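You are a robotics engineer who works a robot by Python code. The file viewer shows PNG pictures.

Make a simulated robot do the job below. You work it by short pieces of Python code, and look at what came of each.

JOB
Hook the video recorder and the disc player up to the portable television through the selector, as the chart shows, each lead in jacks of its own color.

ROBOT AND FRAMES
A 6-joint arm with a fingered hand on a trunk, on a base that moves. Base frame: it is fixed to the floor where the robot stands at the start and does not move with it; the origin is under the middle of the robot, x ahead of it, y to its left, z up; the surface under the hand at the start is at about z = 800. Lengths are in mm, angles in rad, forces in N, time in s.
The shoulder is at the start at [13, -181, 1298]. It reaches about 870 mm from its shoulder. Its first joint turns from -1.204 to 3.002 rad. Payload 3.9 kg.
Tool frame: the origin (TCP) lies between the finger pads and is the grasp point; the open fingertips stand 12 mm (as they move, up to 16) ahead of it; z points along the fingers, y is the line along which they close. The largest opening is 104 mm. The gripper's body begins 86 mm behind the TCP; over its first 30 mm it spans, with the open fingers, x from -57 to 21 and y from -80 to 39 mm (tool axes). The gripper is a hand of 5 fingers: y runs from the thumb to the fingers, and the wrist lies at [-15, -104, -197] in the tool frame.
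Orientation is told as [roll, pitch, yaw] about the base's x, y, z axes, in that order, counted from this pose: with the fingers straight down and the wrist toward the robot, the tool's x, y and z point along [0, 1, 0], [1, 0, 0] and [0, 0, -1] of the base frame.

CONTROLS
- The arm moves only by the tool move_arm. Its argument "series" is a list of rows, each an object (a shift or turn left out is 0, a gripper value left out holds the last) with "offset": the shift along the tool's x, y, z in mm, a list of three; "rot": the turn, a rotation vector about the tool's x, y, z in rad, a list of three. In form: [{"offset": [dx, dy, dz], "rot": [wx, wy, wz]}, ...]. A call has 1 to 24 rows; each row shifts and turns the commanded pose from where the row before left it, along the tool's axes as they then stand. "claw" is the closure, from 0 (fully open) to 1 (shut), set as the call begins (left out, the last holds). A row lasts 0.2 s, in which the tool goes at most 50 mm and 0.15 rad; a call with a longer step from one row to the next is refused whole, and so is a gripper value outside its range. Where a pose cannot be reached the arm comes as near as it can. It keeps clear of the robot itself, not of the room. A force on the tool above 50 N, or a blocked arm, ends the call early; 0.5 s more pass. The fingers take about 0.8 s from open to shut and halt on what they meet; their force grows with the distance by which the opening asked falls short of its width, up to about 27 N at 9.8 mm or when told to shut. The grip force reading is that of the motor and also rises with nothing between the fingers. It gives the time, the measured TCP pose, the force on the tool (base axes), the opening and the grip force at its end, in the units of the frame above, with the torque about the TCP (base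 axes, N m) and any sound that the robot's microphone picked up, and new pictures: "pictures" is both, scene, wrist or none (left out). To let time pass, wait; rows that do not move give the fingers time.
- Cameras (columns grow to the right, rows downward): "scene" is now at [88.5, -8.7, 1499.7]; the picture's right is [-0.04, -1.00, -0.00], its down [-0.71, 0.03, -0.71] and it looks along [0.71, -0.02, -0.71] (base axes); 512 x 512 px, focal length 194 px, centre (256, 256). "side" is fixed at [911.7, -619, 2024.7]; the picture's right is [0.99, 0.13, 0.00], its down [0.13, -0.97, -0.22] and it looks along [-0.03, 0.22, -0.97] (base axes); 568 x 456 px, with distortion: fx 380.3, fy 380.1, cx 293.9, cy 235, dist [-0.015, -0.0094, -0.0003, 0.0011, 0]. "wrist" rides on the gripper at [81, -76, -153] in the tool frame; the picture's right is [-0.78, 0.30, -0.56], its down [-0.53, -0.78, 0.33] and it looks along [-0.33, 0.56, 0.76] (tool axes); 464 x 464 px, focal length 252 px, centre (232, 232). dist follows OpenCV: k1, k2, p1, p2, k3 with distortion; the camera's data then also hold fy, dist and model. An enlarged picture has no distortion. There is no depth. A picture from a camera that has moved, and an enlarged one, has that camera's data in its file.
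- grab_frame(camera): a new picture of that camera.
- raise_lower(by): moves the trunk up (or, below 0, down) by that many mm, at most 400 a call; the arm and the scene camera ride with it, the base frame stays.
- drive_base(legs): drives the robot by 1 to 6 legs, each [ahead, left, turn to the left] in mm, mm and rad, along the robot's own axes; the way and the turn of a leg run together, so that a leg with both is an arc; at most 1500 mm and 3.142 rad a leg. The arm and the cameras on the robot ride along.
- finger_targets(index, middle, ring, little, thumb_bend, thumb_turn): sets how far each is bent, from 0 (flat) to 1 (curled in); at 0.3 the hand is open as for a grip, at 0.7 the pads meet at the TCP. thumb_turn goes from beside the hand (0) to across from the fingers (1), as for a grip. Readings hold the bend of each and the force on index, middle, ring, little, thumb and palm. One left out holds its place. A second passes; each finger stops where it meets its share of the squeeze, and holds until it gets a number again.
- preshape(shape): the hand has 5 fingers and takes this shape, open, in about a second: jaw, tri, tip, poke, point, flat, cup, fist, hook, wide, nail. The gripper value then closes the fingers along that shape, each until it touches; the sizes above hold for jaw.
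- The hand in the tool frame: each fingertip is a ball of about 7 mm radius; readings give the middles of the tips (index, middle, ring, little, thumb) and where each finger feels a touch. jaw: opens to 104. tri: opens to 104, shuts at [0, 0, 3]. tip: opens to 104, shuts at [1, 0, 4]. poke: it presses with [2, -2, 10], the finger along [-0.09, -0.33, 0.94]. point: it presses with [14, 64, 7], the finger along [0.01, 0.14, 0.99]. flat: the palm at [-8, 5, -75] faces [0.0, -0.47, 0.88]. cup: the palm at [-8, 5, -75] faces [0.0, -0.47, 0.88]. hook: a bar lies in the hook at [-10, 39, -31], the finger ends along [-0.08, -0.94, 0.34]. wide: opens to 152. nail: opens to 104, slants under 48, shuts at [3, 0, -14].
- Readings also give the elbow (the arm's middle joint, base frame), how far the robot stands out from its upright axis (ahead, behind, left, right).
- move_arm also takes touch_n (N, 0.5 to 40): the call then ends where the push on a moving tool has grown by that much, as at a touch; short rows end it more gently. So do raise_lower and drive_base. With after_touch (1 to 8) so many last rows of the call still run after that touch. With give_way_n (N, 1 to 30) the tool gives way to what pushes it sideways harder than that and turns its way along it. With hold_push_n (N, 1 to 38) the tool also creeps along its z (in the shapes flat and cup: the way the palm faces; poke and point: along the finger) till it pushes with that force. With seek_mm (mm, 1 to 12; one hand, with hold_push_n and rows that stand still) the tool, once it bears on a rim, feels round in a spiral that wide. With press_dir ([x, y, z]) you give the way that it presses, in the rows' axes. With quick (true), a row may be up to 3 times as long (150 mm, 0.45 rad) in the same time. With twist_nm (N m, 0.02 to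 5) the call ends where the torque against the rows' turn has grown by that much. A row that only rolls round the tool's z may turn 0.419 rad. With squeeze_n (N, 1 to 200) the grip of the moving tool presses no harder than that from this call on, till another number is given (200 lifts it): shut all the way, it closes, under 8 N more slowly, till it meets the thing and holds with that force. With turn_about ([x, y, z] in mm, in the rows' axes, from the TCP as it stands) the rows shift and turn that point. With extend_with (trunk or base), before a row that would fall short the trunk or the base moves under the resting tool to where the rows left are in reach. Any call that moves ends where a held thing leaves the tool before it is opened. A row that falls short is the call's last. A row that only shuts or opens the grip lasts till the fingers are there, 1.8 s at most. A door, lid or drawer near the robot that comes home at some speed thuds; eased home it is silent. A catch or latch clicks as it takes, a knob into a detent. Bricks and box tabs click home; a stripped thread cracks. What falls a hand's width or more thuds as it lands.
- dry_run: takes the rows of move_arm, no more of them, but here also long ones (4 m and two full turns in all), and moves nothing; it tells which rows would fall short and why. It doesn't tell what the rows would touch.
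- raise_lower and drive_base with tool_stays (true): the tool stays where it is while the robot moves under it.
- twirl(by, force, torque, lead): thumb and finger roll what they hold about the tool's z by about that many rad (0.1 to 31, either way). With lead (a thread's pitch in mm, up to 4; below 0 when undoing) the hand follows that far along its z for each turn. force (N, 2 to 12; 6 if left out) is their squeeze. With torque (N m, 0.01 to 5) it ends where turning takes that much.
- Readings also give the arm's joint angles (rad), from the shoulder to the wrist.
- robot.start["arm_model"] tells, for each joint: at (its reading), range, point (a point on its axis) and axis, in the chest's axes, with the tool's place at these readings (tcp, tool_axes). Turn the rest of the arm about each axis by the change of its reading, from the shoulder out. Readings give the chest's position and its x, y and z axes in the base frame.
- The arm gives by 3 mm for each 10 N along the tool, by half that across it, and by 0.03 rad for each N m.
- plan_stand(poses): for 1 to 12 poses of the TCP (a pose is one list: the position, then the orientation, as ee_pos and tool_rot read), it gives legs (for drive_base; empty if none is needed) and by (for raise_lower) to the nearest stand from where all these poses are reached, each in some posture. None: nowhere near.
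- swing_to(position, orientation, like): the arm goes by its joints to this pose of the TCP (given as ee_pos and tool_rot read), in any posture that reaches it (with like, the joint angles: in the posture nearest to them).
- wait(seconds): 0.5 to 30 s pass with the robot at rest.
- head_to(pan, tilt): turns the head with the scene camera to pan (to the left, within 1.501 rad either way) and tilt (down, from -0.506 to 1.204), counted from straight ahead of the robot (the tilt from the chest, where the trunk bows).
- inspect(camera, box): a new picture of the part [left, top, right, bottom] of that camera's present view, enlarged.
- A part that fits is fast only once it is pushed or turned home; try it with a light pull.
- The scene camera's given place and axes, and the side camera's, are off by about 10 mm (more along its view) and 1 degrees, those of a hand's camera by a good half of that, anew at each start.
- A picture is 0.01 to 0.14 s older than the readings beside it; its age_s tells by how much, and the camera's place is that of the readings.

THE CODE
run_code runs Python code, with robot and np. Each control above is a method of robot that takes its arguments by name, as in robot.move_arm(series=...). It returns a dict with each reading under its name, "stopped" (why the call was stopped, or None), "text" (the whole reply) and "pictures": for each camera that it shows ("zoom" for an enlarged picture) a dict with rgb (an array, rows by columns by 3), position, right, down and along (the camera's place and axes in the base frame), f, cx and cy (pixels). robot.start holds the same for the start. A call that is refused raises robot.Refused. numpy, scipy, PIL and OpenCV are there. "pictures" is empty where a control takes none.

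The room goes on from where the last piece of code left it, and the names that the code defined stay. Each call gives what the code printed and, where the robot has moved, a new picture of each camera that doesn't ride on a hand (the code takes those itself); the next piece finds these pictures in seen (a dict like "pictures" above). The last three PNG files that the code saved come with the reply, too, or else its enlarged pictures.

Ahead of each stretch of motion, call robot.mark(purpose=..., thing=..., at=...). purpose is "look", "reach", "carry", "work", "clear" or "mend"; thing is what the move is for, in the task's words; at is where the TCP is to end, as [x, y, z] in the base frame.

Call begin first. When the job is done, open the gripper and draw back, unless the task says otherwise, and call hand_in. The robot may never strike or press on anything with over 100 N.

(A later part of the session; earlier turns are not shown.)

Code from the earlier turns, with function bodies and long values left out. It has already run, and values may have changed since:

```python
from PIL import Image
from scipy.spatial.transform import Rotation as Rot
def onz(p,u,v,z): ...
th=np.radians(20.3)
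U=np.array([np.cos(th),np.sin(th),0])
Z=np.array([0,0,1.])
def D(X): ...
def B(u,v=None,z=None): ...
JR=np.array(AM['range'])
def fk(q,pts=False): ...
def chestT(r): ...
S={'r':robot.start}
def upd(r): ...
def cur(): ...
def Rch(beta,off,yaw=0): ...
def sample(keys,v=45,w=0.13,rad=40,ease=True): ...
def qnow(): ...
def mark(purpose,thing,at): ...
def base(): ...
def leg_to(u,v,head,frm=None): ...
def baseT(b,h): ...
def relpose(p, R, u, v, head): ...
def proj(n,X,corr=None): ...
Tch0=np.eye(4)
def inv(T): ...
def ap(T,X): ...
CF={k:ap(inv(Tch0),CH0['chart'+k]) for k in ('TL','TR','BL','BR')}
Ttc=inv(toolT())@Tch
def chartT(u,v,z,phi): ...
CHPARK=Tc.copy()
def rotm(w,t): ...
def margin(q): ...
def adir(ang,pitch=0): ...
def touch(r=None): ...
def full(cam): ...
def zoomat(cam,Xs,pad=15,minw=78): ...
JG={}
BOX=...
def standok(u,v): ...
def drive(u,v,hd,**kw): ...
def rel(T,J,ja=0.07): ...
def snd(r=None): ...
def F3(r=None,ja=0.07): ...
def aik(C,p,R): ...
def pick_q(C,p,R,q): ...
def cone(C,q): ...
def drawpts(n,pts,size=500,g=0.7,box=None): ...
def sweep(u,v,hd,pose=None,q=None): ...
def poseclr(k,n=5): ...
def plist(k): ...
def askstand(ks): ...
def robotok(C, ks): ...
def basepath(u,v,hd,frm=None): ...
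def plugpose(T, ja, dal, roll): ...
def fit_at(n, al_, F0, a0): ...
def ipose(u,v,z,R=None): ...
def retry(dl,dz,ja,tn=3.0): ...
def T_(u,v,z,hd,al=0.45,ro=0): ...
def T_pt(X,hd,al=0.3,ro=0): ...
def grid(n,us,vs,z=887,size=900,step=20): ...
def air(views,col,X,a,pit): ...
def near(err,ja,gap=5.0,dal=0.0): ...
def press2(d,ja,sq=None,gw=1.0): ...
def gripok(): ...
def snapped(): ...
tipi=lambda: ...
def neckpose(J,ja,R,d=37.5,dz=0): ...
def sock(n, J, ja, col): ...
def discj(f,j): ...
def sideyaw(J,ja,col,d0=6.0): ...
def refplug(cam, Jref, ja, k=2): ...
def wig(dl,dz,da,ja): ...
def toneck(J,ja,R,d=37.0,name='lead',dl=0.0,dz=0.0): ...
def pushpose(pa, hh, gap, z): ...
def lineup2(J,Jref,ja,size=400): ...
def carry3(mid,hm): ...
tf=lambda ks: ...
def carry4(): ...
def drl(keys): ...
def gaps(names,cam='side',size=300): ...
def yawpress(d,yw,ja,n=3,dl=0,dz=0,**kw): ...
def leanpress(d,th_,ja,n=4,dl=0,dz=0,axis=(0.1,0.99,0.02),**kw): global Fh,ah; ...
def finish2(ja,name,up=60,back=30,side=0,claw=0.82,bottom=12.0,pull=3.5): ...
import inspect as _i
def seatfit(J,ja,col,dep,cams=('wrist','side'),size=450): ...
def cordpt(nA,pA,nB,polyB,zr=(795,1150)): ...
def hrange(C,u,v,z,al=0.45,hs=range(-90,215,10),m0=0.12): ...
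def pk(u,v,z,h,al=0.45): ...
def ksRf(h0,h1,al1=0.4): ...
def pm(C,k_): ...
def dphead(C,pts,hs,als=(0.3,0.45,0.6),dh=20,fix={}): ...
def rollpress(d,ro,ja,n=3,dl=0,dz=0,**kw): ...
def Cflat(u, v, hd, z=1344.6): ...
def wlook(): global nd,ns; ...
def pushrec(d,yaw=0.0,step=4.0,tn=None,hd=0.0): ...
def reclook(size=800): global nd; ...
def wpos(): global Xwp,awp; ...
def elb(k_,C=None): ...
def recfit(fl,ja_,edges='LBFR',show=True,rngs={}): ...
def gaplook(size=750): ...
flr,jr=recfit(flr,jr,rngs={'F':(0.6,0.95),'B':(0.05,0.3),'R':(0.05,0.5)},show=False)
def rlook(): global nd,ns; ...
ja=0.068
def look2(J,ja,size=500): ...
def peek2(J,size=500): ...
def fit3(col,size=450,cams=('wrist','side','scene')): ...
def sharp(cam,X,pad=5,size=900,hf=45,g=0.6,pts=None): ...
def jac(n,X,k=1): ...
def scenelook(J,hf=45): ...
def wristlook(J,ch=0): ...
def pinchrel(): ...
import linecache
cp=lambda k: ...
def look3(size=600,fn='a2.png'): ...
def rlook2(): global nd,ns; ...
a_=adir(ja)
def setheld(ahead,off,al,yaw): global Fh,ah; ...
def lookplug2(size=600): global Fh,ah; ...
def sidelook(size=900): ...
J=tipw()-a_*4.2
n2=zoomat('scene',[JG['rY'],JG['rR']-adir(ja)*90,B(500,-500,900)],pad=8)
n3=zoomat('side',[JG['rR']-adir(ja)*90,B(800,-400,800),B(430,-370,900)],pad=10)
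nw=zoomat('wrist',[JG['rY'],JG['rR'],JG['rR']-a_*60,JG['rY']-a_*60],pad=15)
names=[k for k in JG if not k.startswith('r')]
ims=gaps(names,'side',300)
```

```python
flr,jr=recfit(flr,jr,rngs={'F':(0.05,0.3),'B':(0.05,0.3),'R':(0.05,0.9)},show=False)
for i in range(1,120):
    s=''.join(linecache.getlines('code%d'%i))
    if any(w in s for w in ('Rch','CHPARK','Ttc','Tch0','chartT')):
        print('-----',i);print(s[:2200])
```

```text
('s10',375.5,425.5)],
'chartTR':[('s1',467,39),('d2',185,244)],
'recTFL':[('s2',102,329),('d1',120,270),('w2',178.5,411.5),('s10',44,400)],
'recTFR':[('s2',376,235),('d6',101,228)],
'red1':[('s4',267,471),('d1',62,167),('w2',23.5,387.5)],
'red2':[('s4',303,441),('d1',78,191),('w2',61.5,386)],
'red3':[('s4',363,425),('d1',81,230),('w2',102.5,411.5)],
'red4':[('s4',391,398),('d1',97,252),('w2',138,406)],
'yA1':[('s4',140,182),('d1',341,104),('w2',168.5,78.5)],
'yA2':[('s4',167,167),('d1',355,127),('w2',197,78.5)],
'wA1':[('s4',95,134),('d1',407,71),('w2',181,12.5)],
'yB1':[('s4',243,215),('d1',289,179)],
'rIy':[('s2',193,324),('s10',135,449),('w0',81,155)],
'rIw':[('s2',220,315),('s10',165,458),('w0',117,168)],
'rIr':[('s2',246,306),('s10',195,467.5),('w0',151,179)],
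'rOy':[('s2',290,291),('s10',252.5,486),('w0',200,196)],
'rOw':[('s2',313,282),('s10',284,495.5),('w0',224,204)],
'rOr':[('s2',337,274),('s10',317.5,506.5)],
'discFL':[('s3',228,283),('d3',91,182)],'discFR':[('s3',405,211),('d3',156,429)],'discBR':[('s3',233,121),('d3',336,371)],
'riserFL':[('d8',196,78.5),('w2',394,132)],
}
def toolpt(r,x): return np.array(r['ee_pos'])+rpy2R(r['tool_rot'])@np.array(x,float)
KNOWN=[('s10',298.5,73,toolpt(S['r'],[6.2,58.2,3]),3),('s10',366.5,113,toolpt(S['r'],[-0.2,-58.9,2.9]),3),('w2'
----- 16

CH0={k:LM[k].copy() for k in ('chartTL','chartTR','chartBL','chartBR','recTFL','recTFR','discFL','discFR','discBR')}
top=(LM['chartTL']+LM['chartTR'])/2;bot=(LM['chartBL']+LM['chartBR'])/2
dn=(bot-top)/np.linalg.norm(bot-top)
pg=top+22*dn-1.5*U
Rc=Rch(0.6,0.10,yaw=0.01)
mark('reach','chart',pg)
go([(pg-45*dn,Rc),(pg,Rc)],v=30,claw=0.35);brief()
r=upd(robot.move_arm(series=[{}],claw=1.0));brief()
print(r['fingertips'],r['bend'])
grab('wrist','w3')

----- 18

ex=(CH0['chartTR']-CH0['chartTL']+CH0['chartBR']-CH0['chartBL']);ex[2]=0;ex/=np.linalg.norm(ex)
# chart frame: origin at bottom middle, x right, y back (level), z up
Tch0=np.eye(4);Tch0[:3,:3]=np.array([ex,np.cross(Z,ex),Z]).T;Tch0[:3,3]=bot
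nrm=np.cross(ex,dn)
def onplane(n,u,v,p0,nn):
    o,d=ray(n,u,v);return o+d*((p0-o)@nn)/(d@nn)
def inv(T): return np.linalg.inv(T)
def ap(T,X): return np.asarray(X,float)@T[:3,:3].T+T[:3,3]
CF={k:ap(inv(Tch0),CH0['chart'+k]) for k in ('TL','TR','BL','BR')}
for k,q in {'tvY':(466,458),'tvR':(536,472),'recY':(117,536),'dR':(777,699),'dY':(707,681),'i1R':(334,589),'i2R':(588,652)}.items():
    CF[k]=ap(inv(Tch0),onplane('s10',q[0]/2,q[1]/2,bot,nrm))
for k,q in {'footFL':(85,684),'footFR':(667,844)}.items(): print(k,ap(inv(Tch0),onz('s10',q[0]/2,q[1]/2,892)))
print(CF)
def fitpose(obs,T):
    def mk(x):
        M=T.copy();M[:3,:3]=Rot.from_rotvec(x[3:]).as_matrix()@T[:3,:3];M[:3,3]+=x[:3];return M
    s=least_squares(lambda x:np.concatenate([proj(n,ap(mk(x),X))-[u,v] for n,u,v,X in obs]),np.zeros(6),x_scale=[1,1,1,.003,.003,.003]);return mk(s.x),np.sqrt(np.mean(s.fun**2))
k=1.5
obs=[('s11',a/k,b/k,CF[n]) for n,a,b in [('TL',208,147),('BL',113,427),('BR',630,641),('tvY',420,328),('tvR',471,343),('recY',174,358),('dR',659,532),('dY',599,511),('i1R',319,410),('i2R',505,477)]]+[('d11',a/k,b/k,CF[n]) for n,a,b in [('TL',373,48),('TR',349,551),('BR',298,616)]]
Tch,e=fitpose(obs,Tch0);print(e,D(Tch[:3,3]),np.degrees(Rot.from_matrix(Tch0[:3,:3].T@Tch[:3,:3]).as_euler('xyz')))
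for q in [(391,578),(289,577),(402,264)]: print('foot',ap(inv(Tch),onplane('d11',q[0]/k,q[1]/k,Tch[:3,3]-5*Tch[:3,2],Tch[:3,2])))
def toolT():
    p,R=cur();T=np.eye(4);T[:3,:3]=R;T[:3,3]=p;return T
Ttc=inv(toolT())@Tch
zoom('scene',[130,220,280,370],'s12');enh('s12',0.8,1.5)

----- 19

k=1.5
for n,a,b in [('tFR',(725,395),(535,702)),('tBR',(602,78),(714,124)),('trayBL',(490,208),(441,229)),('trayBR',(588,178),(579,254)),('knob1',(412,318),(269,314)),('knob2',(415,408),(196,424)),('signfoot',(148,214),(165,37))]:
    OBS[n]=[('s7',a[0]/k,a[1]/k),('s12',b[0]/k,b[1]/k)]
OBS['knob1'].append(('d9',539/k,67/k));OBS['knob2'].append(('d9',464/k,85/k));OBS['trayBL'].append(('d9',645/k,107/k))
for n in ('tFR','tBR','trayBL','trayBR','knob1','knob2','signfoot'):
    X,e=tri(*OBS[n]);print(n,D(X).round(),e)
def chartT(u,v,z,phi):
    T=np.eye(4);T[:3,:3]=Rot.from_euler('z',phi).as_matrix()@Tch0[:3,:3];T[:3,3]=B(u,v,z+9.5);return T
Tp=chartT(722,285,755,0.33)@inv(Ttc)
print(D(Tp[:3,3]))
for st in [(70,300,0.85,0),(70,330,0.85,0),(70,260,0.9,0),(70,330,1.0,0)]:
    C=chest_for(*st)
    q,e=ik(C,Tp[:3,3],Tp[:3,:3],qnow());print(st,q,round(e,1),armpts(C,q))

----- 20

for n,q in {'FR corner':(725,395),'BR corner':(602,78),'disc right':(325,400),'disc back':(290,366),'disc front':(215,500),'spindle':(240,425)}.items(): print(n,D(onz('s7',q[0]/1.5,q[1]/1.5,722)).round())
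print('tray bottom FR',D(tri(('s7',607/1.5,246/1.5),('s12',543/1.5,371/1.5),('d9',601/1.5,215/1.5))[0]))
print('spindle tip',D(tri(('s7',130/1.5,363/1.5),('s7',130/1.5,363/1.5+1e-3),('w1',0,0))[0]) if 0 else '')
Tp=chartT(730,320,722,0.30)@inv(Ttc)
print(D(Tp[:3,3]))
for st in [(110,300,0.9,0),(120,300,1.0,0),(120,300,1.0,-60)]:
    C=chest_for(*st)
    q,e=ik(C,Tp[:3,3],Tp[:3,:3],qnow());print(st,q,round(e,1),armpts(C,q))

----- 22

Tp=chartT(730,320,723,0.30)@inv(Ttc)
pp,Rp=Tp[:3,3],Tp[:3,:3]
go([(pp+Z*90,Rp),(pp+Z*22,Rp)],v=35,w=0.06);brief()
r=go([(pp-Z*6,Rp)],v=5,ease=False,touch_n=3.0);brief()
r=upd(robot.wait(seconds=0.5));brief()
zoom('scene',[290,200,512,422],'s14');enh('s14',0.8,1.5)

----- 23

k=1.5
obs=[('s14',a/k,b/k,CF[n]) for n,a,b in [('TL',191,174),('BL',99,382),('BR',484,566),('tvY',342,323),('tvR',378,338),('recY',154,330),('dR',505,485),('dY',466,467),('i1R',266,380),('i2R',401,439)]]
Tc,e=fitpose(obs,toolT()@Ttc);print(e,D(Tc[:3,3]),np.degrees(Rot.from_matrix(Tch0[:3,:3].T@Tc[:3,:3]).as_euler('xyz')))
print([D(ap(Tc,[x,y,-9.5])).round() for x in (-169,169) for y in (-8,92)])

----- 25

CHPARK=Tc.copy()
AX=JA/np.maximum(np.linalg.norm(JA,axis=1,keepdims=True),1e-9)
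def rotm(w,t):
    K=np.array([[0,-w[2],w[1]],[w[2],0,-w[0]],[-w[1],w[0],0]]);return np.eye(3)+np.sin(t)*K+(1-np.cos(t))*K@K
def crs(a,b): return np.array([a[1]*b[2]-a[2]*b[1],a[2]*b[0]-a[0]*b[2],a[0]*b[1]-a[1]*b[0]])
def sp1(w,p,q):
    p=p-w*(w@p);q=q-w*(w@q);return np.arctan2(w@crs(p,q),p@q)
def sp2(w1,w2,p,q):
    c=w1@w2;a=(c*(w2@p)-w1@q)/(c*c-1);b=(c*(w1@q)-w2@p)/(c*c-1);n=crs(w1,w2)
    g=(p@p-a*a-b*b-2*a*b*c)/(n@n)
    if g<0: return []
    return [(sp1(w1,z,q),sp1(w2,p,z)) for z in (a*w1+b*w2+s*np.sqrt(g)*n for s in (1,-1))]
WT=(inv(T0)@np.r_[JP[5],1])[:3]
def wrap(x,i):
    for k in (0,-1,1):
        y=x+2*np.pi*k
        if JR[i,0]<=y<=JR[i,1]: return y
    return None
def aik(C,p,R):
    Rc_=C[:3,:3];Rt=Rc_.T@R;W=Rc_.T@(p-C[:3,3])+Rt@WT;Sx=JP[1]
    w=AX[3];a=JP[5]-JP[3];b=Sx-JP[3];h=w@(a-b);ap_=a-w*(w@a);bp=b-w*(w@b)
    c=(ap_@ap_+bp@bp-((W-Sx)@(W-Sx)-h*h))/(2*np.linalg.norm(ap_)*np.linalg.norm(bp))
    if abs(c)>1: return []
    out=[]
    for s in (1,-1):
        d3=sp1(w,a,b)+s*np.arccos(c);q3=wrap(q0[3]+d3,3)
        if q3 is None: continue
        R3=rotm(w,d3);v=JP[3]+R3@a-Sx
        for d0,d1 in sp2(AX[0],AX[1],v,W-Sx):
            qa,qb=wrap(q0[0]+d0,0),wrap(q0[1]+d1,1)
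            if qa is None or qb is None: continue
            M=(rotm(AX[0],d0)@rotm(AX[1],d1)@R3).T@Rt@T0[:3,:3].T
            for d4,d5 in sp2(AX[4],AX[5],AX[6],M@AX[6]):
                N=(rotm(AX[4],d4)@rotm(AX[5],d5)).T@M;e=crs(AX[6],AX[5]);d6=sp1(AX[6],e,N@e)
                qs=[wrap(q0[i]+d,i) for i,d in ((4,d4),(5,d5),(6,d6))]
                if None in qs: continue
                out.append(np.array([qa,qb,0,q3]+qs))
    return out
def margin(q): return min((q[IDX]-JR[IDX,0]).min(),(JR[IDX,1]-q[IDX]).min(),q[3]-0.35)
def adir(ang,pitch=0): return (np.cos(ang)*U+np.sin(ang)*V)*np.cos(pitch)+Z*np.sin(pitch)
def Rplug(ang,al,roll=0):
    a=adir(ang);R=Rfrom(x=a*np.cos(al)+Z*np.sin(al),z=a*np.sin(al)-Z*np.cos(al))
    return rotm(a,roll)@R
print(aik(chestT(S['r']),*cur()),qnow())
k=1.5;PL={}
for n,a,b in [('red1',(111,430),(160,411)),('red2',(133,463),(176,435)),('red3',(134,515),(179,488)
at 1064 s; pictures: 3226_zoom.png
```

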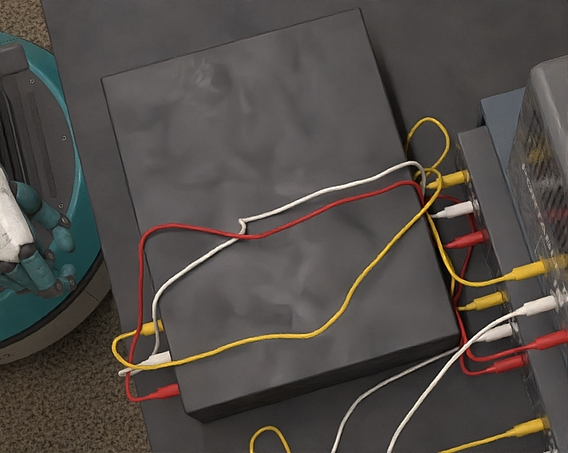

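```python
print(flr,jr,D(BOX['rec']['o']+BOX['rec']['a']*137.5+BOX['rec']['b']*179))
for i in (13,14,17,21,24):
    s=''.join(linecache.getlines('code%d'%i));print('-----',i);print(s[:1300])
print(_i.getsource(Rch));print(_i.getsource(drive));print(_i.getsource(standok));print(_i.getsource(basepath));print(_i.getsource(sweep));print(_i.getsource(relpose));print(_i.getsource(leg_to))
print({k:v_.round(1) for k,v_ in CF.items()});print(Ttc.round(3));print(D(Tch0[:3,3]),rel(Tch0[:3,0],0,0));print(D(CHPARK[:3,3]),rel(CHPARK[:3,0],0,0))
na=zoomat('scene',[ap(CHPARK,CF[k]) for k in ('TL','TR','BL','BR')],pad=18);nb=zoomat('side',[ap(CHPARK,CF[k]) for k in ('BR',)],pad=30)
Image.fromarray(np.hstack([drawpts(na,proj(na,np.array([ap(CHPARK,CF[k]) for k in CF])),850),drawpts(nb,proj(nb,np.array([ap(CHPARK,CF[k]) for k in CF])),850)])).save('a1.png')
```

```text
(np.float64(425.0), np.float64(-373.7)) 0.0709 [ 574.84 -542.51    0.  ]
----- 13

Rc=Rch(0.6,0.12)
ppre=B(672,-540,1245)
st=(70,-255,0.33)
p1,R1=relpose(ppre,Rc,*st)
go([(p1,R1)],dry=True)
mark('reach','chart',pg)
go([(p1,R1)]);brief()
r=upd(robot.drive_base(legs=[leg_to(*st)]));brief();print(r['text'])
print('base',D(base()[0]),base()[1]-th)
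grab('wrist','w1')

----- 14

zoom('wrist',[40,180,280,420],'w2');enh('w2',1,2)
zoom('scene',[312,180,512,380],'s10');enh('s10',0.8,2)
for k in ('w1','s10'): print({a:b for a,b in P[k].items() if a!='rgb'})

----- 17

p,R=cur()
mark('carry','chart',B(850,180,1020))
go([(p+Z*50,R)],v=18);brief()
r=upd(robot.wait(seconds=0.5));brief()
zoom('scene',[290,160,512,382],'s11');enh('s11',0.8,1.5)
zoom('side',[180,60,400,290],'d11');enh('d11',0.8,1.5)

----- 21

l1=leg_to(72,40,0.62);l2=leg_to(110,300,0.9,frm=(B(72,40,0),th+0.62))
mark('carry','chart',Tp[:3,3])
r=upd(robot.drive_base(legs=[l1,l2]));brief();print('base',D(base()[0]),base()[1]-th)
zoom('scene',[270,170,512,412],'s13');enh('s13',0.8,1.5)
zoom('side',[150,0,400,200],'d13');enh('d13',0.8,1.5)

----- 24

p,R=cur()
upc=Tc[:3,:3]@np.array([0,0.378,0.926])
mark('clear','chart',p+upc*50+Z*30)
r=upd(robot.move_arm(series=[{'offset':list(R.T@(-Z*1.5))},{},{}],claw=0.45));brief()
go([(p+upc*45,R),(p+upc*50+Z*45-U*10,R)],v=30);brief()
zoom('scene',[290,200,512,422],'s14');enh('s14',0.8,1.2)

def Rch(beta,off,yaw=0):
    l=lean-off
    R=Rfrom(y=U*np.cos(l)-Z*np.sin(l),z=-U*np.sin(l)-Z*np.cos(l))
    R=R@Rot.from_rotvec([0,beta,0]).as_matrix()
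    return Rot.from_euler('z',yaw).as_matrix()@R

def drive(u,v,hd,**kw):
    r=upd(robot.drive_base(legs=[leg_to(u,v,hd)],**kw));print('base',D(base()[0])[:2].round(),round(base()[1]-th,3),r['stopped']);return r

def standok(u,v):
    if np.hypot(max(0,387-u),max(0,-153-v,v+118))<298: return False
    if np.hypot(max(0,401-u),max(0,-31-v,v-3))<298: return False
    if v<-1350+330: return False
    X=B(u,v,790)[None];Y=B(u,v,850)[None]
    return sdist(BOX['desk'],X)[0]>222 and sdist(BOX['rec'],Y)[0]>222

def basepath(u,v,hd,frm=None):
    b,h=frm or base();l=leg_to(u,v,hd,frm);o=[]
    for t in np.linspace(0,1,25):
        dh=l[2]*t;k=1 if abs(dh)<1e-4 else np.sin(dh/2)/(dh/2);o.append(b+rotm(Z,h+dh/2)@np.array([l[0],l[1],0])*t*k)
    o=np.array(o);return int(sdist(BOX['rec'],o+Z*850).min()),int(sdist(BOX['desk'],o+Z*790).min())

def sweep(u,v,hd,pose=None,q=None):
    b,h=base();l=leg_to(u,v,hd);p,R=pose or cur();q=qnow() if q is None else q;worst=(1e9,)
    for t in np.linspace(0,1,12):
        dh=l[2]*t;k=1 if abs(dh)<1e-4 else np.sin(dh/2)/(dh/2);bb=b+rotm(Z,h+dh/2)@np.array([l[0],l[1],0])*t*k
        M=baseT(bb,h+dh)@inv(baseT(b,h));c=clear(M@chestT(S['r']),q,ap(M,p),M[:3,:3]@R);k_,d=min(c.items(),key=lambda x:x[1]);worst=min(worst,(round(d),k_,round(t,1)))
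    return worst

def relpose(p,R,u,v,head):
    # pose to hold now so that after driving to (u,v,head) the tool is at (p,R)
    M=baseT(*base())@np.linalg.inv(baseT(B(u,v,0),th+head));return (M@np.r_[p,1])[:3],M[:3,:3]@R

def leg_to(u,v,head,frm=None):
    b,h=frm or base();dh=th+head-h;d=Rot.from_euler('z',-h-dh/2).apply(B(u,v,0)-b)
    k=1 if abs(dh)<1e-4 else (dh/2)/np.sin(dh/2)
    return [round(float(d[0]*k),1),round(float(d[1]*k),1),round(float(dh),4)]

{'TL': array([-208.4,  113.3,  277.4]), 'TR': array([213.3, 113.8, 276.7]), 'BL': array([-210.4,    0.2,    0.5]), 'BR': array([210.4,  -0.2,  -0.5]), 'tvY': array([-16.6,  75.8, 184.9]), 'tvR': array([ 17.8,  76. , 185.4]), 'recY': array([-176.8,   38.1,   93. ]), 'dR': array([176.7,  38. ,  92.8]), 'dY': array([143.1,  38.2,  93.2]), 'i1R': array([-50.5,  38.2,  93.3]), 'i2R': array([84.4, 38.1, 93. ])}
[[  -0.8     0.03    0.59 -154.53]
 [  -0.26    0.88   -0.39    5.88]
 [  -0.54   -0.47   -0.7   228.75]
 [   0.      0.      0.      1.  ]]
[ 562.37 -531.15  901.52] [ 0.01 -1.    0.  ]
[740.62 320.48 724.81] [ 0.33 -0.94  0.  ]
at 1064 s; pictures: a1.png
```

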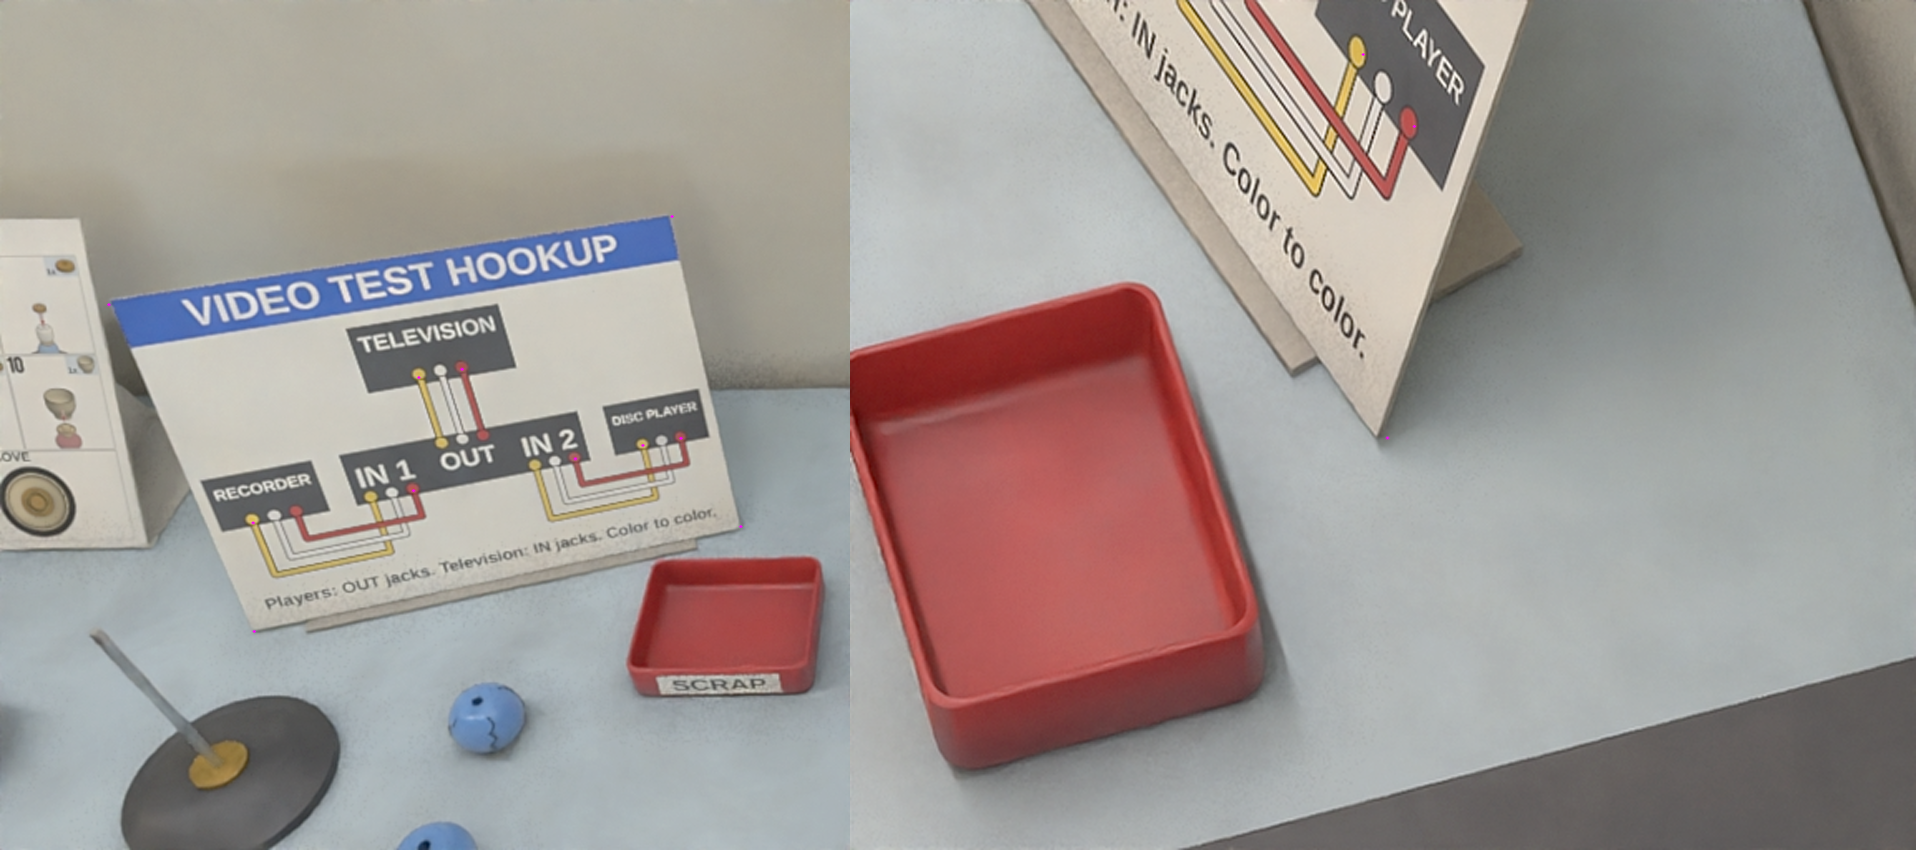

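```python
Tg=CHPARK@inv(Ttc);pg_,Rg_=Tg[:3,3],Tg[:3,:3];upc=CHPARK[:3,:3]@np.array([0,0.378,0.926])
print('grip',D(pg_).round(1),'TCP in chart',ap(inv(CHPARK),pg_).round(1),'card normal offset',(ap(inv(CHPARK),pg_)@np.array([0,0.926,-0.378])).round(1))
print('tool axes in card frame (x right, n back, up)',(np.array([[1,0,0],[0,0.926,-0.378],[0,0.378,0.926]])@CHPARK[:3,:3].T@Rg_).round(2))
print('CHPARK tilt',np.degrees(Rot.from_matrix(Tch0[:3,:3].T@CHPARK[:3,:3]).as_euler('xyz')).round(1))
Th=chartT(571,-535,896,0.03);Tp=Th@inv(Ttc);pp_,Rp_=Tp[:3,3],Tp[:3,:3];print('place',D(pp_).round())
def sols(C,p,R): return [(s.round(2).tolist(),round(margin(s),2),round(cone(C,s),2)) for s in aik(C,p,R) if s[5]<0]
print('now',qnow().round(2))
for z in (1345,1298):
  for st in ((110,300,0.9),(110,260,0.85),(110,220,0.8),(120,160,0.7)):
    print(z,st,standok(*st[:2]),sols(Cflat(*st,z),pg_,Rg_),sols(Cflat(*st,z),pg_+Z*240,Rg_))
  for st in ((74,-252,0.346),(60,-200,0.3),(74,-252,0.6),(60,-250,0.1)):
    print(z,st,standok(*st[:2]),sols(Cflat(*st,z),pp_,Rp_),sols(Cflat(*st,z),pp_+Z*60,Rp_))
```

```text
grip [834.7 354.2 982.2] TCP in chart [ -0.2 106.4 254.8] card normal offset 2.2
tool axes in card frame (x right, n back, up) [[-0.8  -0.26 -0.54]
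 [-0.2   0.97 -0.17]
 [ 0.56 -0.03 -0.83]]
CHPARK tilt [ 1.4 -0.  19. ]
place [ 677. -531. 1160.]
now [-0.25  0.18  0.    1.91 -0.86 -1.39  1.8 ]
1345 (110, 300, 0.9) True [] [([1.14, 0.89, 0.0, 0.87, 1.07, -1.88, 0.3], np.float64(0.13), np.float64(0.17))]
1345 (110, 260, 0.85) True [] [([1.29, 0.71, 0.0, 0.71, 0.87, -1.84, 0.25], np.float64(0.17), np.float64(0.14))]
1345 (110, 220, 0.8) True [] []
1345 (120, 160, 0.7) True [] []
1345 (74, -252, 0.346) True [([0.83, 0.9, 0.0, 1.16, 1.34, -1.88, 0.3], np.float64(0.13), np.float64(0.26))] [([0.98, 0.89, 0.0, 1.15, 1.3, -2.0, 0.36], np.float64(0.01), np.float64(0.25))]
1345 (60, -200, 0.3) True [([1.55, 0.72, 0.0, 0.1, 0.67, -1.76, -0.29], np.float64(-0.25), np.float64(0.1))] [([1.64, 0.72, 0.0, 0.15, 0.62, -1.86, -0.22], np.float64(-0.2), np.float64(0.07))]
1345 (74, -252, 0.6) True [] []
1345 (60, -250, 0.1) True [] []
1298 (110, 300, 0.9) True [([1.25, 0.77, 0.0, 0.1, 0.88, -1.43, -0.24], np.float64(-0.25), np.float64(0.11))] [([1.32, 0.85, 0.0, 0.78, 0.94, -1.96, 0.28], np.float64(0.05), np.float64(0.14))]
1298 (110, 260, 0.85) True [] [([1.78, 0.65, 0.0, 0.08, 0.53, -1.69, 0.03], np.float64(-0.27), np.float64(0.1))]
1298 (110, 220, 0.8) True [] []
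1298 (120, 160, 0.7) True [] []
1298 (74, -252, 0.346) True [([0.94, 0.89, 0.0, 1.15, 1.31, -1.97, 0.35], np.float64(0.04), np.float64(0.25))] []
1298 (60, -200, 0.3) True [([1.63, 0.72, 0.0, 0.12, 0.62, -1.83, -0.24], np.float64(-0.23), np.float64(0.09))] []
1298 (74, -252, 0.6) True [] []
1298 (60, -250, 0.1) True [] []
at 1064 s; pictures: none, as the robot has not moved
```

```python
n=full('scene');print([D(onz(n,a,b,722))[:2].round() for a,b in ((230,358),(120,361),(5,365))],S['r']['stands out'])
def best(C,poses):
    q=None;m=9
    for p,R in poses:
        so=[s for s in aik(C,p,R) if s[5]<0] if q is None else [pick_q(C,p,R,q)]
        if not so or so[-1] is None: return -1
        q=so[-1];m=min(m,margin(q),cone(C,q)*2)
    return m
res=[]
for z in (1345,1300,1260):
  for u in (110,140,165):
    for v in range(200,521,40):
      for hd in np.arange(0.4,1.5,0.1):
        if standok(u,v):
            m=best(Cflat(u,v,hd,z),[(pg_,Rg_),(pg_+Z*90,Rg_)])
            if m>0.12: res.append((round(m,2),z,u,v,round(hd,1)))
res.sort(reverse=True);print(res[:25])
res2=[]
for z in (1345,1300,1260):
  for u in (40,70,100,130,160):
    for v in range(-440,-180,40):
      for hd in np.arange(-0.2,0.9,0.1):
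        if standok(u,v):
            m=best(Cflat(u,v,hd,z),[(pp_,Rp_),(pp_+Z*60,Rp_)])
            if m>0.03: res2.append((round(m,2),z,u,v,round(hd,1)))
res2.sort(reverse=True);print(res2[:25]);print(JR)
```

```text
[array([362., -71.]), array([333., 358.]), array([301., 790.])] [351.0, 321.0, 284.0, 467.0]
[(np.float64(0.58), 1345, 165, 200, np.float64(1.0)), (np.float64(0.54), 1345, 165, 280, np.float64(0.9)), (np.float64(0.53), 1345, 165, 240, np.float64(1.0)), (np.float64(0.51), 1345, 165, 320, np.float64(0.9)), (np.float64(0.51), 1300, 165, 200, np.float64(1.0)), (np.float64(0.5), 1300, 140, 240, np.float64(1.0)), (np.float64(0.49), 1345, 165, 400, np.float64(0.8)), (np.float64(0.48), 1345, 165, 240, np.float64(0.9)), (np.float64(0.48), 1345, 140, 240, np.float64(1.0)), (np.float64(0.48), 1300, 165, 240, np.float64(1.0)), (np.float64(0.47), 1345, 140, 200, np.float64(1.1)), (np.float64(0.47), 1300, 165, 320, np.float64(0.9)), (np.float64(0.47), 1300, 165, 280, np.float64(0.9)), (np.float64(0.46), 1345, 165, 360, np.float64(0.8)), (np.float64(0.46), 1345, 140, 200, np.float64(1.0)), (np.float64(0.45), 1345, 140, 280, np.float64(1.0)), (np.float64(0.45), 1260, 165, 240, np.float64(1.0)), (np.float64(0.44), 1345, 165, 200, np.float64(0.9)), (np.float64(0.44), 1345, 140, 280, np.float64(0.9)), (np.float64(0.44), 1300, 165, 400, np.float64(0.8)), (np.float64(0.44), 1260, 165, 320, np.float64(0.9)), (np.float64(0.43), 1345, 165, 440, np.float64(0.8)), (np.float64(0.43), 1345, 140, 320, np.float64(0.9)), (np.float64(0.43), 1300, 140, 320, np.float64(0.9)), (np.float64(0.43), 1300, 140, 200, np.float64(1.1))]
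[(np.float64(0.42), 1345, 130, -440, np.float64(0.5)), (np.float64(0.42), 1345, 70, -440, np.float64(0.6)), (np.float64(0.4), 1345, 130, -320, np.float64(0.4)), (np.float64(0.4), 1345, 100, -400, np.float64(0.5)), (np.float64(0.37), 1345, 40, -360, np.float64(0.6)), (np.float64(0.34), 1345, 130, -360, np.float64(0.4)), (np.float64(0.33), 1345, 40, -400, np.float64(0.6)), (np.float64(0.31), 1300, 130, -440, np.float64(0.5)), (np.float64(0.31), 1300, 100, -360, np.float64(0.5)), (np.float64(0.3), 1345, 100, -360, np.float64(0.5)), (np.float64(0.3), 1345, 100, -440, np.float64(0.5)), (np.float64(0.29), 1345, 70, -320, np.float64(0.5)), (np.float64(0.29), 1345, 40, -320, np.float64(0.6)), (np.float64(0.29), 1300, 70, -440, np.float64(0.6)), (np.float64(0.28), 1345, 70, -280, np.float64(0.5)), (np.float64(0.28), 1345, 70, -360, np.float64(0.5)), (np.float64(0.28), 1345, 40, -440, np.float64(0.6)), (np.float64(0.25), 1345, 130, -400, np.float64(0.4)), (np.float64(0.24), 1345, 70, -400, np.float64(0.5)), (np.float64(0.24), 1345, 40, -280, np.float64(0.6)), (np.float64(0.24), 1300, 130, -320, np.float64(0.4)), (np.float64(0.24), 1300, 100, -400, np.float64(0.5)), (np.float64(0.24), 1260, 130, -400, np.float64(0.5)), (np.float64(0.23), 1345, 40, -240, np.float64(0.6)), (np.float64(0.22), 1345, 70, -240, np.float64(0.5))]
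[[-1.15  2.97]
 [-0.4   2.57]
 [ 0.    0.  ]
 [ 0.03  2.51]
 [-2.86  2.86]
 [-2.01  2.01]
 [-3.    3.  ]]
at 1064 s; pictures: none, as the robot has not moved
```

```python
res=[]
for v in range(180,421,20):
  for hd in np.arange(0.8,1.35,0.05):
    m=best(Cflat(110,v,hd,1345),[(pg_,Rg_),(pg_+Z*90,Rg_)])
    if m>0.2: res.append((round(float(m),2),v,round(float(hd),2)))
res.sort(reverse=True);print(res[:20])
ST=(110,250,1.05)
print(basepath(45,30,0.55),basepath(*ST,frm=(B(45,30,0),th+0.55)),sweep(45,30,0.55))
M=baseT(B(ST[0],ST[1],0),th+ST[2])@inv(baseT(*base()));p,R=cur();pa,Ra=ap(M,p),M[:3,:3]@R;Cn=M@chestT(S['r']);print(D(pa).round())
keys=[(pa,Ra),(pg_+upc*70+Z*25-U*25,Rg_),(pg_+upc*45,Rg_),(pg_,Rg_)]
q=qnow()
for p_,R_ in sample(keys,45,0.13,25):
    q=pick_q(Cn,p_,R_,q)
    if q is None: print('fail');break
    print(D(p_).round(),q.round(2),round(margin(q),2),round(cone(Cn,q),2),ap(inv(CHPARK),p_).round())
```

```text
[(0.3, 240, 1.15), (0.3, 200, 1.2), (0.29, 220, 1.15), (0.28, 280, 1.1), (0.28, 260, 1.1), (0.28, 180, 1.25), (0.28, 180, 1.2), (0.27, 300, 1.1), (0.27, 260, 1.15), (0.27, 220, 1.2), (0.24, 320, 1.1), (0.22, 280, 1.15), (0.21, 240, 1.2), (0.21, 200, 1.25)]
(451, 306) (554, 328) (45, ('thumb', 'rec'), np.float64(0.3))
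[645. 335. 941.]
[654. 336. 948.] [-0.26  0.25  0.    1.95 -0.74 -1.39  1.77] 0.57 0.61 [-44. -71. 225.]
[671. 339. 959.] [-0.29  0.42  0.    2.02 -0.5  -1.39  1.75] 0.5 0.5 [-40. -54. 236.]
[688. 341. 971.] [-0.33  0.63  0.    2.07 -0.25 -1.37  1.8 ] 0.45 0.36 [-37. -37. 247.]
[705. 344. 983.] [-0.43  0.93  0.    2.09  0.01 -1.26  1.96] 0.43 0.2 [-34. -19. 259.]
fail
at 1064 s; pictures: none, as the robot has not moved
```

```python
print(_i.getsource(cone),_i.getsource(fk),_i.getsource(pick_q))
ST=(112,240,1.12)
M=baseT(B(ST[0],ST[1],0),th+ST[2])@inv(baseT(*base()));p,R=cur();pa,Ra=ap(M,p),M[:3,:3]@R;Cn=M@chestT(S['r']);print(D(pa).round())
for d in (0,45,90,140): print(d,sols(Cn,pg_+upc*d,Rg_))
print([s.round(2) for s in aik(Cn,pg_+upc*70,Rg_)],[s.round(2) for s in aik(Cn,pa,Ra)])
```

```text
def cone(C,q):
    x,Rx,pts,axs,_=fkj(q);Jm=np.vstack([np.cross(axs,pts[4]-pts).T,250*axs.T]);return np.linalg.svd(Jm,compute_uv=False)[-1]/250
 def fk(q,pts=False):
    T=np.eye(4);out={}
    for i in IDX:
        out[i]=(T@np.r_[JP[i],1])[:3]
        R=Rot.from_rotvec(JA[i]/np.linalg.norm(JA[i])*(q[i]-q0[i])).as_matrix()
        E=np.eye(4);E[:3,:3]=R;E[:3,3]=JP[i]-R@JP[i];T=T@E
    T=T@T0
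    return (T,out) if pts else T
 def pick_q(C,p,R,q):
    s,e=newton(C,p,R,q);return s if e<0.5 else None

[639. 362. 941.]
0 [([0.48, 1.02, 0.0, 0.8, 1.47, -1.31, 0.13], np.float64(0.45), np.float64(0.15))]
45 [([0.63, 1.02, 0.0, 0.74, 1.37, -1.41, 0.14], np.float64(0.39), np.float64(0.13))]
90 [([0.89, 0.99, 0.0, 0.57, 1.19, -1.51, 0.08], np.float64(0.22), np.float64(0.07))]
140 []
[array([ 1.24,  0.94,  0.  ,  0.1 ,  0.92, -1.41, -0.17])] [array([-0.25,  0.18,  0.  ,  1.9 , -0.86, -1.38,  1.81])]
at 1064 s; pictures: none, as the robot has not moved
```

```python
def best2(C,poses):
    so=[s for s in aik(C,*poses[0]) if s[5]<0]
    if not so: return -1
    q=so[-1];m=9
    for p,R in poses:
        q=pick_q(C,p,R,q)
        if q is None: return -1
        m=min(m,margin(q),cone(C,q)*2)
    return m
res=[]
for z in (1345,1310):
  for u in (110,125):
    for v in range(140,481,30):
      for hd in np.arange(0.7,1.45,0.05):
        m=best2(Cflat(u,v,hd,z),[(pg_,Rg_),(pg_+upc*35,Rg_),(pg_+upc*70,Rg_),(pg_+Z*60,Rg_),(pg_+Z*130-U*15,Rg_)])
        if m>0.15: res.append((round(float(m),2),z,u,v,round(float(hd),2)))
res.sort(reverse=True);print(res[:30])
n=zoomat('scene',[B(345,250,722),B(345,0,722),B(500,250,722)],pad=10);Image.fromarray(drawpts(n,proj(n,np.array([B(u_,v_,722) for u_ in (330,350,370) for v_ in (0,100,200,300)])),700)).save('a1.png')
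```

```text
[(0.35, 1310, 125, 200, 1.1), (0.34, 1310, 125, 230, 1.05), (0.34, 1310, 125, 170, 1.15), (0.33, 1310, 125, 290, 1.0), (0.33, 1310, 125, 260, 1.0), (0.32, 1310, 125, 140, 1.2), (0.31, 1345, 125, 260, 1.05), (0.31, 1345, 125, 230, 1.1), (0.31, 1310, 125, 260, 1.05), (0.31, 1310, 125, 200, 1.05), (0.3, 1345, 125, 200, 1.1), (0.3, 1310, 125, 290, 0.95), (0.3, 1310, 125, 230, 1.0), (0.3, 1310, 125, 170, 1.1), (0.29, 1345, 125, 230, 1.05), (0.29, 1345, 125, 170, 1.15), (0.29, 1310, 125, 320, 0.95), (0.28, 1345, 125, 320, 1.0), (0.28, 1345, 125, 290, 1.0), (0.28, 1310, 125, 350, 0.95), (0.28, 1310, 125, 260, 0.95), (0.28, 1310, 125, 140, 1.15), (0.27, 1345, 125, 260, 1.0), (0.27, 1345, 125, 200, 1.15), (0.27, 1345, 125, 140, 1.2), (0.26, 1310, 125, 230, 1.1), (0.24, 1310, 125, 320, 0.9), (0.23, 1345, 125, 320, 0.95), (0.23, 1345, 125, 200, 1.05), (0.23, 1345, 125, 170, 1.2)]
at 1064 s; pictures: a1.png
```

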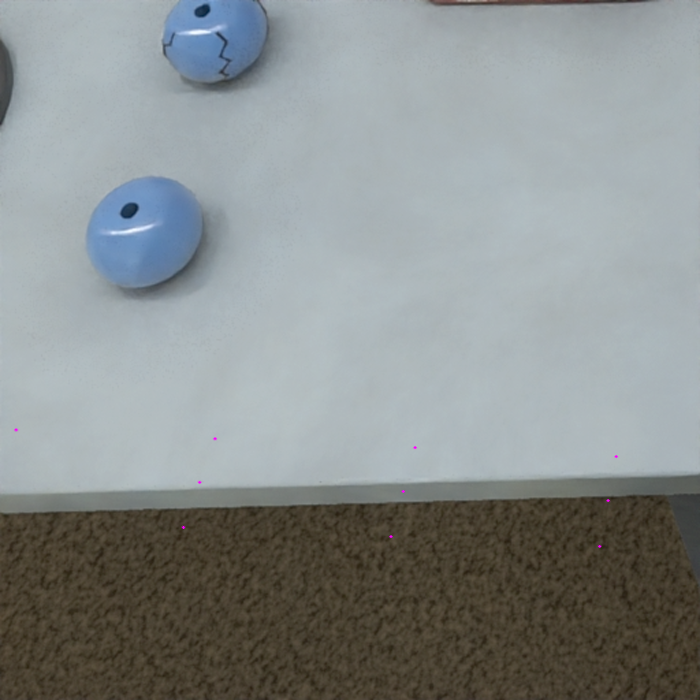

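```python
ST=(122,230,1.08)
M=baseT(B(ST[0],ST[1],0),th+ST[2])@inv(baseT(*base()));p,R=cur();pa,Ra=ap(M,p),M[:3,:3]@R;Cn=M@chestT(S['r']);print(D(pa).round())
qg=[s for s in aik(Cn,pg_,Rg_) if s[5]<0][-1];q=qg
for d in (20,45,70,90): 
    q=pick_q(Cn,pg_+upc*d,Rg_,q);print(d,q.round(2),round(cone(Cn,q),2))
    if d==70: q70=q
qa=qnow()
for t_ in np.linspace(0,1,11):
    q=qa+(q70-qa)*t_;T=Cn@fk(q);print(round(t_,1),D(T[:3,3]).round(),ap(inv(CHPARK),T[:3,3]).round(),round(cone(Cn,q),2),rel(T[:3,2],0,0).round(2))
```

```text
[654. 331. 941.]
20 [ 0.56  0.96  0.    0.85  1.37 -1.36  0.19] 0.18
45 [ 0.64  0.96  0.    0.81  1.32 -1.42  0.19] 0.16
70 [ 0.75  0.96  0.    0.76  1.26 -1.47  0.18] 0.14
90 [ 0.85  0.94  0.    0.69  1.19 -1.51  0.16] 0.12
0.0 [652. 331. 945.] [-40. -74. 222.] 0.64 [ 0.47  0.17 -0.86]
0.1 [678. 347. 912.] [-46. -46. 188.] 0.63 [ 0.32  0.12 -0.94]
0.2 [703. 357. 888.] [-46. -19. 164.] 0.6 [ 0.17  0.06 -0.98]
0.3 [728. 362. 874.] [-43.   6. 149.] 0.56 [ 0.02  0.01 -1.  ]
0.4 [752. 363. 871.] [-36.  29. 145.] 0.51 [-0.12 -0.02 -0.99]
0.5 [774. 363. 877.] [-29.  50. 151.] 0.45 [-0.25 -0.03 -0.97]
0.6 [794. 363. 893.] [-22.  69. 167.] 0.38 [-0.36 -0.01 -0.93]
0.7 [812. 363. 919.] [-16.  86. 192.] 0.32 [-0.46  0.04 -0.89]
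0.8 [828. 363. 953.] [-11. 102. 226.] 0.26 [-0.54  0.12 -0.84]
0.9 [843. 364. 996.] [ -6. 118. 269.] 0.2 [-0.58  0.23 -0.78]
1.0 [ 858.  362. 1048.] [ -0. 133. 320.] 0.14 [-0.6   0.35 -0.71]
at 1064 s; pictures: none, as the robot has not moved
```

```python
JAWP=np.array([[6,59,3],[-11,59,4],[-28,60,0],[-43,57,-19],[0,-60,2],[-50,74,-40],[24,74,-40],[-58,-68,-60],[24,-68,-30]],float)
def cardclr(T,Tc):
    X=ap(inv(Tc),ap(T,JAWP));s=X@np.array([0,0.378,0.926]);n_=X@np.array([0,0.926,-0.378]);d=np.hypot(np.maximum(s-299.5,0),n_);return round(float(d.min()-7)),np.sign(n_).astype(int).tolist()[:5],round(float(s.min()-299.5-7))
def arch(Cn,qa,qb,b0=0.5,b3=0.0,n=12):
    out=[]
    for t_ in np.linspace(0,1,n+1):
        q=qa+(qb-qa)*t_;q[0]+=b0*np.sin(np.pi*t_);q[3]+=b3*np.sin(np.pi*t_);out.append((q,Cn@fk(q)))
    return out
for q,T in arch(Cn,qa,q70,0.42,0.1): print(D(T[:3,3]).round(),round(cone(Cn,q),2),cardclr(T,CHPARK))
```

```text
[652. 331. 945.] 0.64 (115, [-1, -1, -1, -1, -1], -162)
[693. 388. 967.] 0.63 (64, [-1, -1, -1, -1, -1], -119)
[ 732.  437. 1001.] 0.62 (21, [-1, -1, -1, -1, -1], -67)
[ 767.  475. 1041.] 0.59 (29, [1, 1, -1, -1, -1], -13)
[ 796.  501. 1078.] 0.56 (71, [1, 1, 1, 1, -1], 37)
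[ 820.  514. 1108.] 0.52 (92, [1, 1, 1, 1, -1], 76)
[ 839.  516. 1126.] 0.47 (111, [1, 1, 1, 1, -1], 101)
[ 852.  507. 1130.] 0.42 (120, [1, 1, 1, 1, -1], 112)
[ 861.  490. 1122.] 0.37 (117, [1, 1, 1, 1, -1], 110)
[ 865.  466. 1105.] 0.31 (105, [1, 1, 1, 1, -1], 98)
[ 865.  435. 1083.] 0.25 (88, [1, 1, 1, 1, -1], 75)
[ 862.  399. 1063.] 0.2 (73, [1, 1, 1, 1, -1], 45)
[ 858.  362. 1048.] 0.14 (63, [1, 1, 1, 1, -1], 22)
at 1064 s; pictures: none, as the robot has not moved
```

```python
def reachkeys(Cn,pa,qa,q70,pend,Rend):
    Rs=lambda t_:(Cn@fk(qa+(q70-qa)*t_))[:3,:3]
    return [(pa+Z*75+U*15,Rs(0.2)),(pa*0.55+pend*0.45+Z*105,Rs(0.5)),(pa*0.2+pend*0.8+Z*55,Rs(0.8)),(pend,Rend)]
keys=reachkeys(Cn,pa,qa,q70,pg_+upc*70,Rg_)
q=qa
for p_,R_ in sample([(pa,Ra)]+keys+[(pg_,Rg_)],45,0.13,25):
    q=pick_q(Cn,p_,R_,q)
    if q is None: print('fail');break
    T=np.eye(4);T[:3,:3]=R_;T[:3,3]=p_;print(D(p_).round(),q.round(2),round(margin(q),2),round(cone(Cn,q),2),cardclr(T,CHPARK))
print(basepath(50,20,0.55),sweep(50,20,0.55))
b,h=B(50,20,0),th+0.55;l2=leg_to(*ST,frm=(b,h));l1=leg_to(50,20,0.55);print(l1,l2)
for t_ in np.linspace(0,1,6):
    dh=l2[2]*t_;k_=1 if abs(dh)<1e-4 else np.sin(dh/2)/(dh/2);bb=b+rotm(Z,h+dh/2)@np.array([l2[0],l2[1],0])*t_*k_;Mm=baseT(bb,h+dh)@inv(baseT(*base()));print(D(bb)[:2].round(),standok(*D(bb)[:2]),D(ap(Mm,cur()[0])).round(),ap(inv(CHPARK),ap(Mm,cur()[0])).round())
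```

```text
[657. 331. 955.] [-0.23  0.22  0.    1.96 -0.76 -1.45  1.7 ] 0.55 0.61 (111, [-1, -1, -1, -1, -1], -151)
[661. 331. 979.] [-0.18  0.31  0.    2.05 -0.59 -1.59  1.53] 0.41 0.51 (111, [-1, -1, -1, -1, -1], -125)
[ 666.  331. 1004.] [-0.12  0.42  0.    2.12 -0.41 -1.75  1.42] 0.26 0.41 (111, [-1, -1, -1, -1, -1], -98)
[ 679.  333. 1026.] [-0.06  0.58  0.    2.15 -0.16 -1.87  1.39] 0.14 0.31 (103, [-1, -1, -1, -1, -1], -69)
[ 699.  336. 1046.] [-0.01  0.78  0.    2.14  0.17 -1.91  1.45] 0.1 0.21 (88, [-1, -1, -1, -1, -1], -38)
[ 719.  340. 1066.] [ 0.05  0.94  0.    2.08  0.46 -1.89  1.44] 0.12 0.17 (77, [-1, -1, -1, -1, -1], -7)
[ 738.  344. 1086.] [ 0.19  0.99  0.    1.96  0.62 -1.91  1.31] 0.1 0.19 (73, [-1, -1, -1, -1, -1], 24)
[ 759.  347. 1092.] [ 0.25  1.04  0.    1.83  0.78 -1.83  1.2 ] 0.18 0.21 (64, [-1, -1, -1, -1, -1], 42)
[ 778.  350. 1088.] [ 0.29  1.07  0.    1.7   0.91 -1.73  1.09] 0.28 0.22 (51, [-1, -1, -1, -1, -1], 42)
[ 798.  353. 1085.] [ 0.38  1.05  0.    1.53  0.99 -1.69  0.92] 0.32 0.25 (42, [-1, -1, -1, -1, -1], 41)
[ 817.  356. 1080.] [ 0.5   1.    0.    1.33  1.03 -1.67  0.73] 0.34 0.26 (40, [1, 1, 1, 1, -1], 39)
[ 831.  358. 1070.] [ 0.53  1.01  0.    1.2   1.13 -1.57  0.6 ] 0.43 0.25 (43, [1, 1, 1, 1, -1], 33)
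[ 844.  360. 1060.] [ 0.58  1.    0.    1.05  1.22 -1.5   0.44] 0.51 0.22 (51, [1, 1, 1, 1, -1], 28)
[ 854.  361. 1042.] [ 0.68  0.97  0.    0.82  1.28 -1.45  0.23] 0.47 0.16 (58, [1, 1, 1, 1, -1], 16)
[ 841.  357. 1001.] [ 0.56  0.96  0.    0.85  1.37 -1.36  0.19] 0.5 0.18 (38, [1, 1, 1, 1, -1], -28)
[835. 354. 982.] [ 0.51  0.96  0.    0.86  1.39 -1.32  0.19] 0.51 0.19 (35, [1, 1, 1, 1, -1], -48)
(451, 303) (45, ('thumb', 'rec'), np.float64(0.3))
[90.4, 180.7, 0.4883] [204.6, 92.7, 0.53]
[50. 20.] True [ 560. -162.  941.] [ 394. -326.  224.]
[73. 58.] True [599. -68. 941.] [ 319. -258.  223.]
[92. 99.] True [629.  29. 941.] [ 238. -197.  221.]
[107. 142.] True [648. 128. 941.] [ 150. -146.  220.]
[117. 185.] True [656. 229. 941.] [  58. -104.  219.]
[122. 230.] True [654. 331. 941.] [-39. -73. 218.]
at 1064 s; pictures: none, as the robot has not moved
```

```python
mark('reach','chart',pg_)
r=upd(robot.drive_base(legs=[l1,l2]));print('base',D(base()[0])[:2].round(),round(base()[1]-th,3),r['stopped'],snd(),D(cur()[0]).round())
r=upd(robot.preshape(shape='jaw'));print(r['finger_gap'],r['fingertips'])
na=zoomat('scene',[ap(CHPARK,CF[k]) for k in ('TL','TR','BL','BR')],pad=18);nw=full('wrist')
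Image.fromarray(np.hstack([drawpts(na,proj(na,np.array([ap(CHPARK,CF[k]) for k in CF])),850),drawpts(nw,proj(nw,np.array([ap(CHPARK,CF[k]) for k in CF])),850)])).save('a1.png')
```

```text
base [121. 199.] 0.999 stopped in leg 2: the robot was blocked (the scanner: something stands in the base's way); the commanded pose is now the measured one [] [663. 263. 942.]
94.0 [[5.9, 52.3, 4.8], [-10.4, 51.5, 4.0], [-27.0, 52.2, 1.7], [-42.3, 48.9, -14.7], [1.3, -57.8, 2.4]]
at 1072 s; pictures: scene, side, a1.png
```

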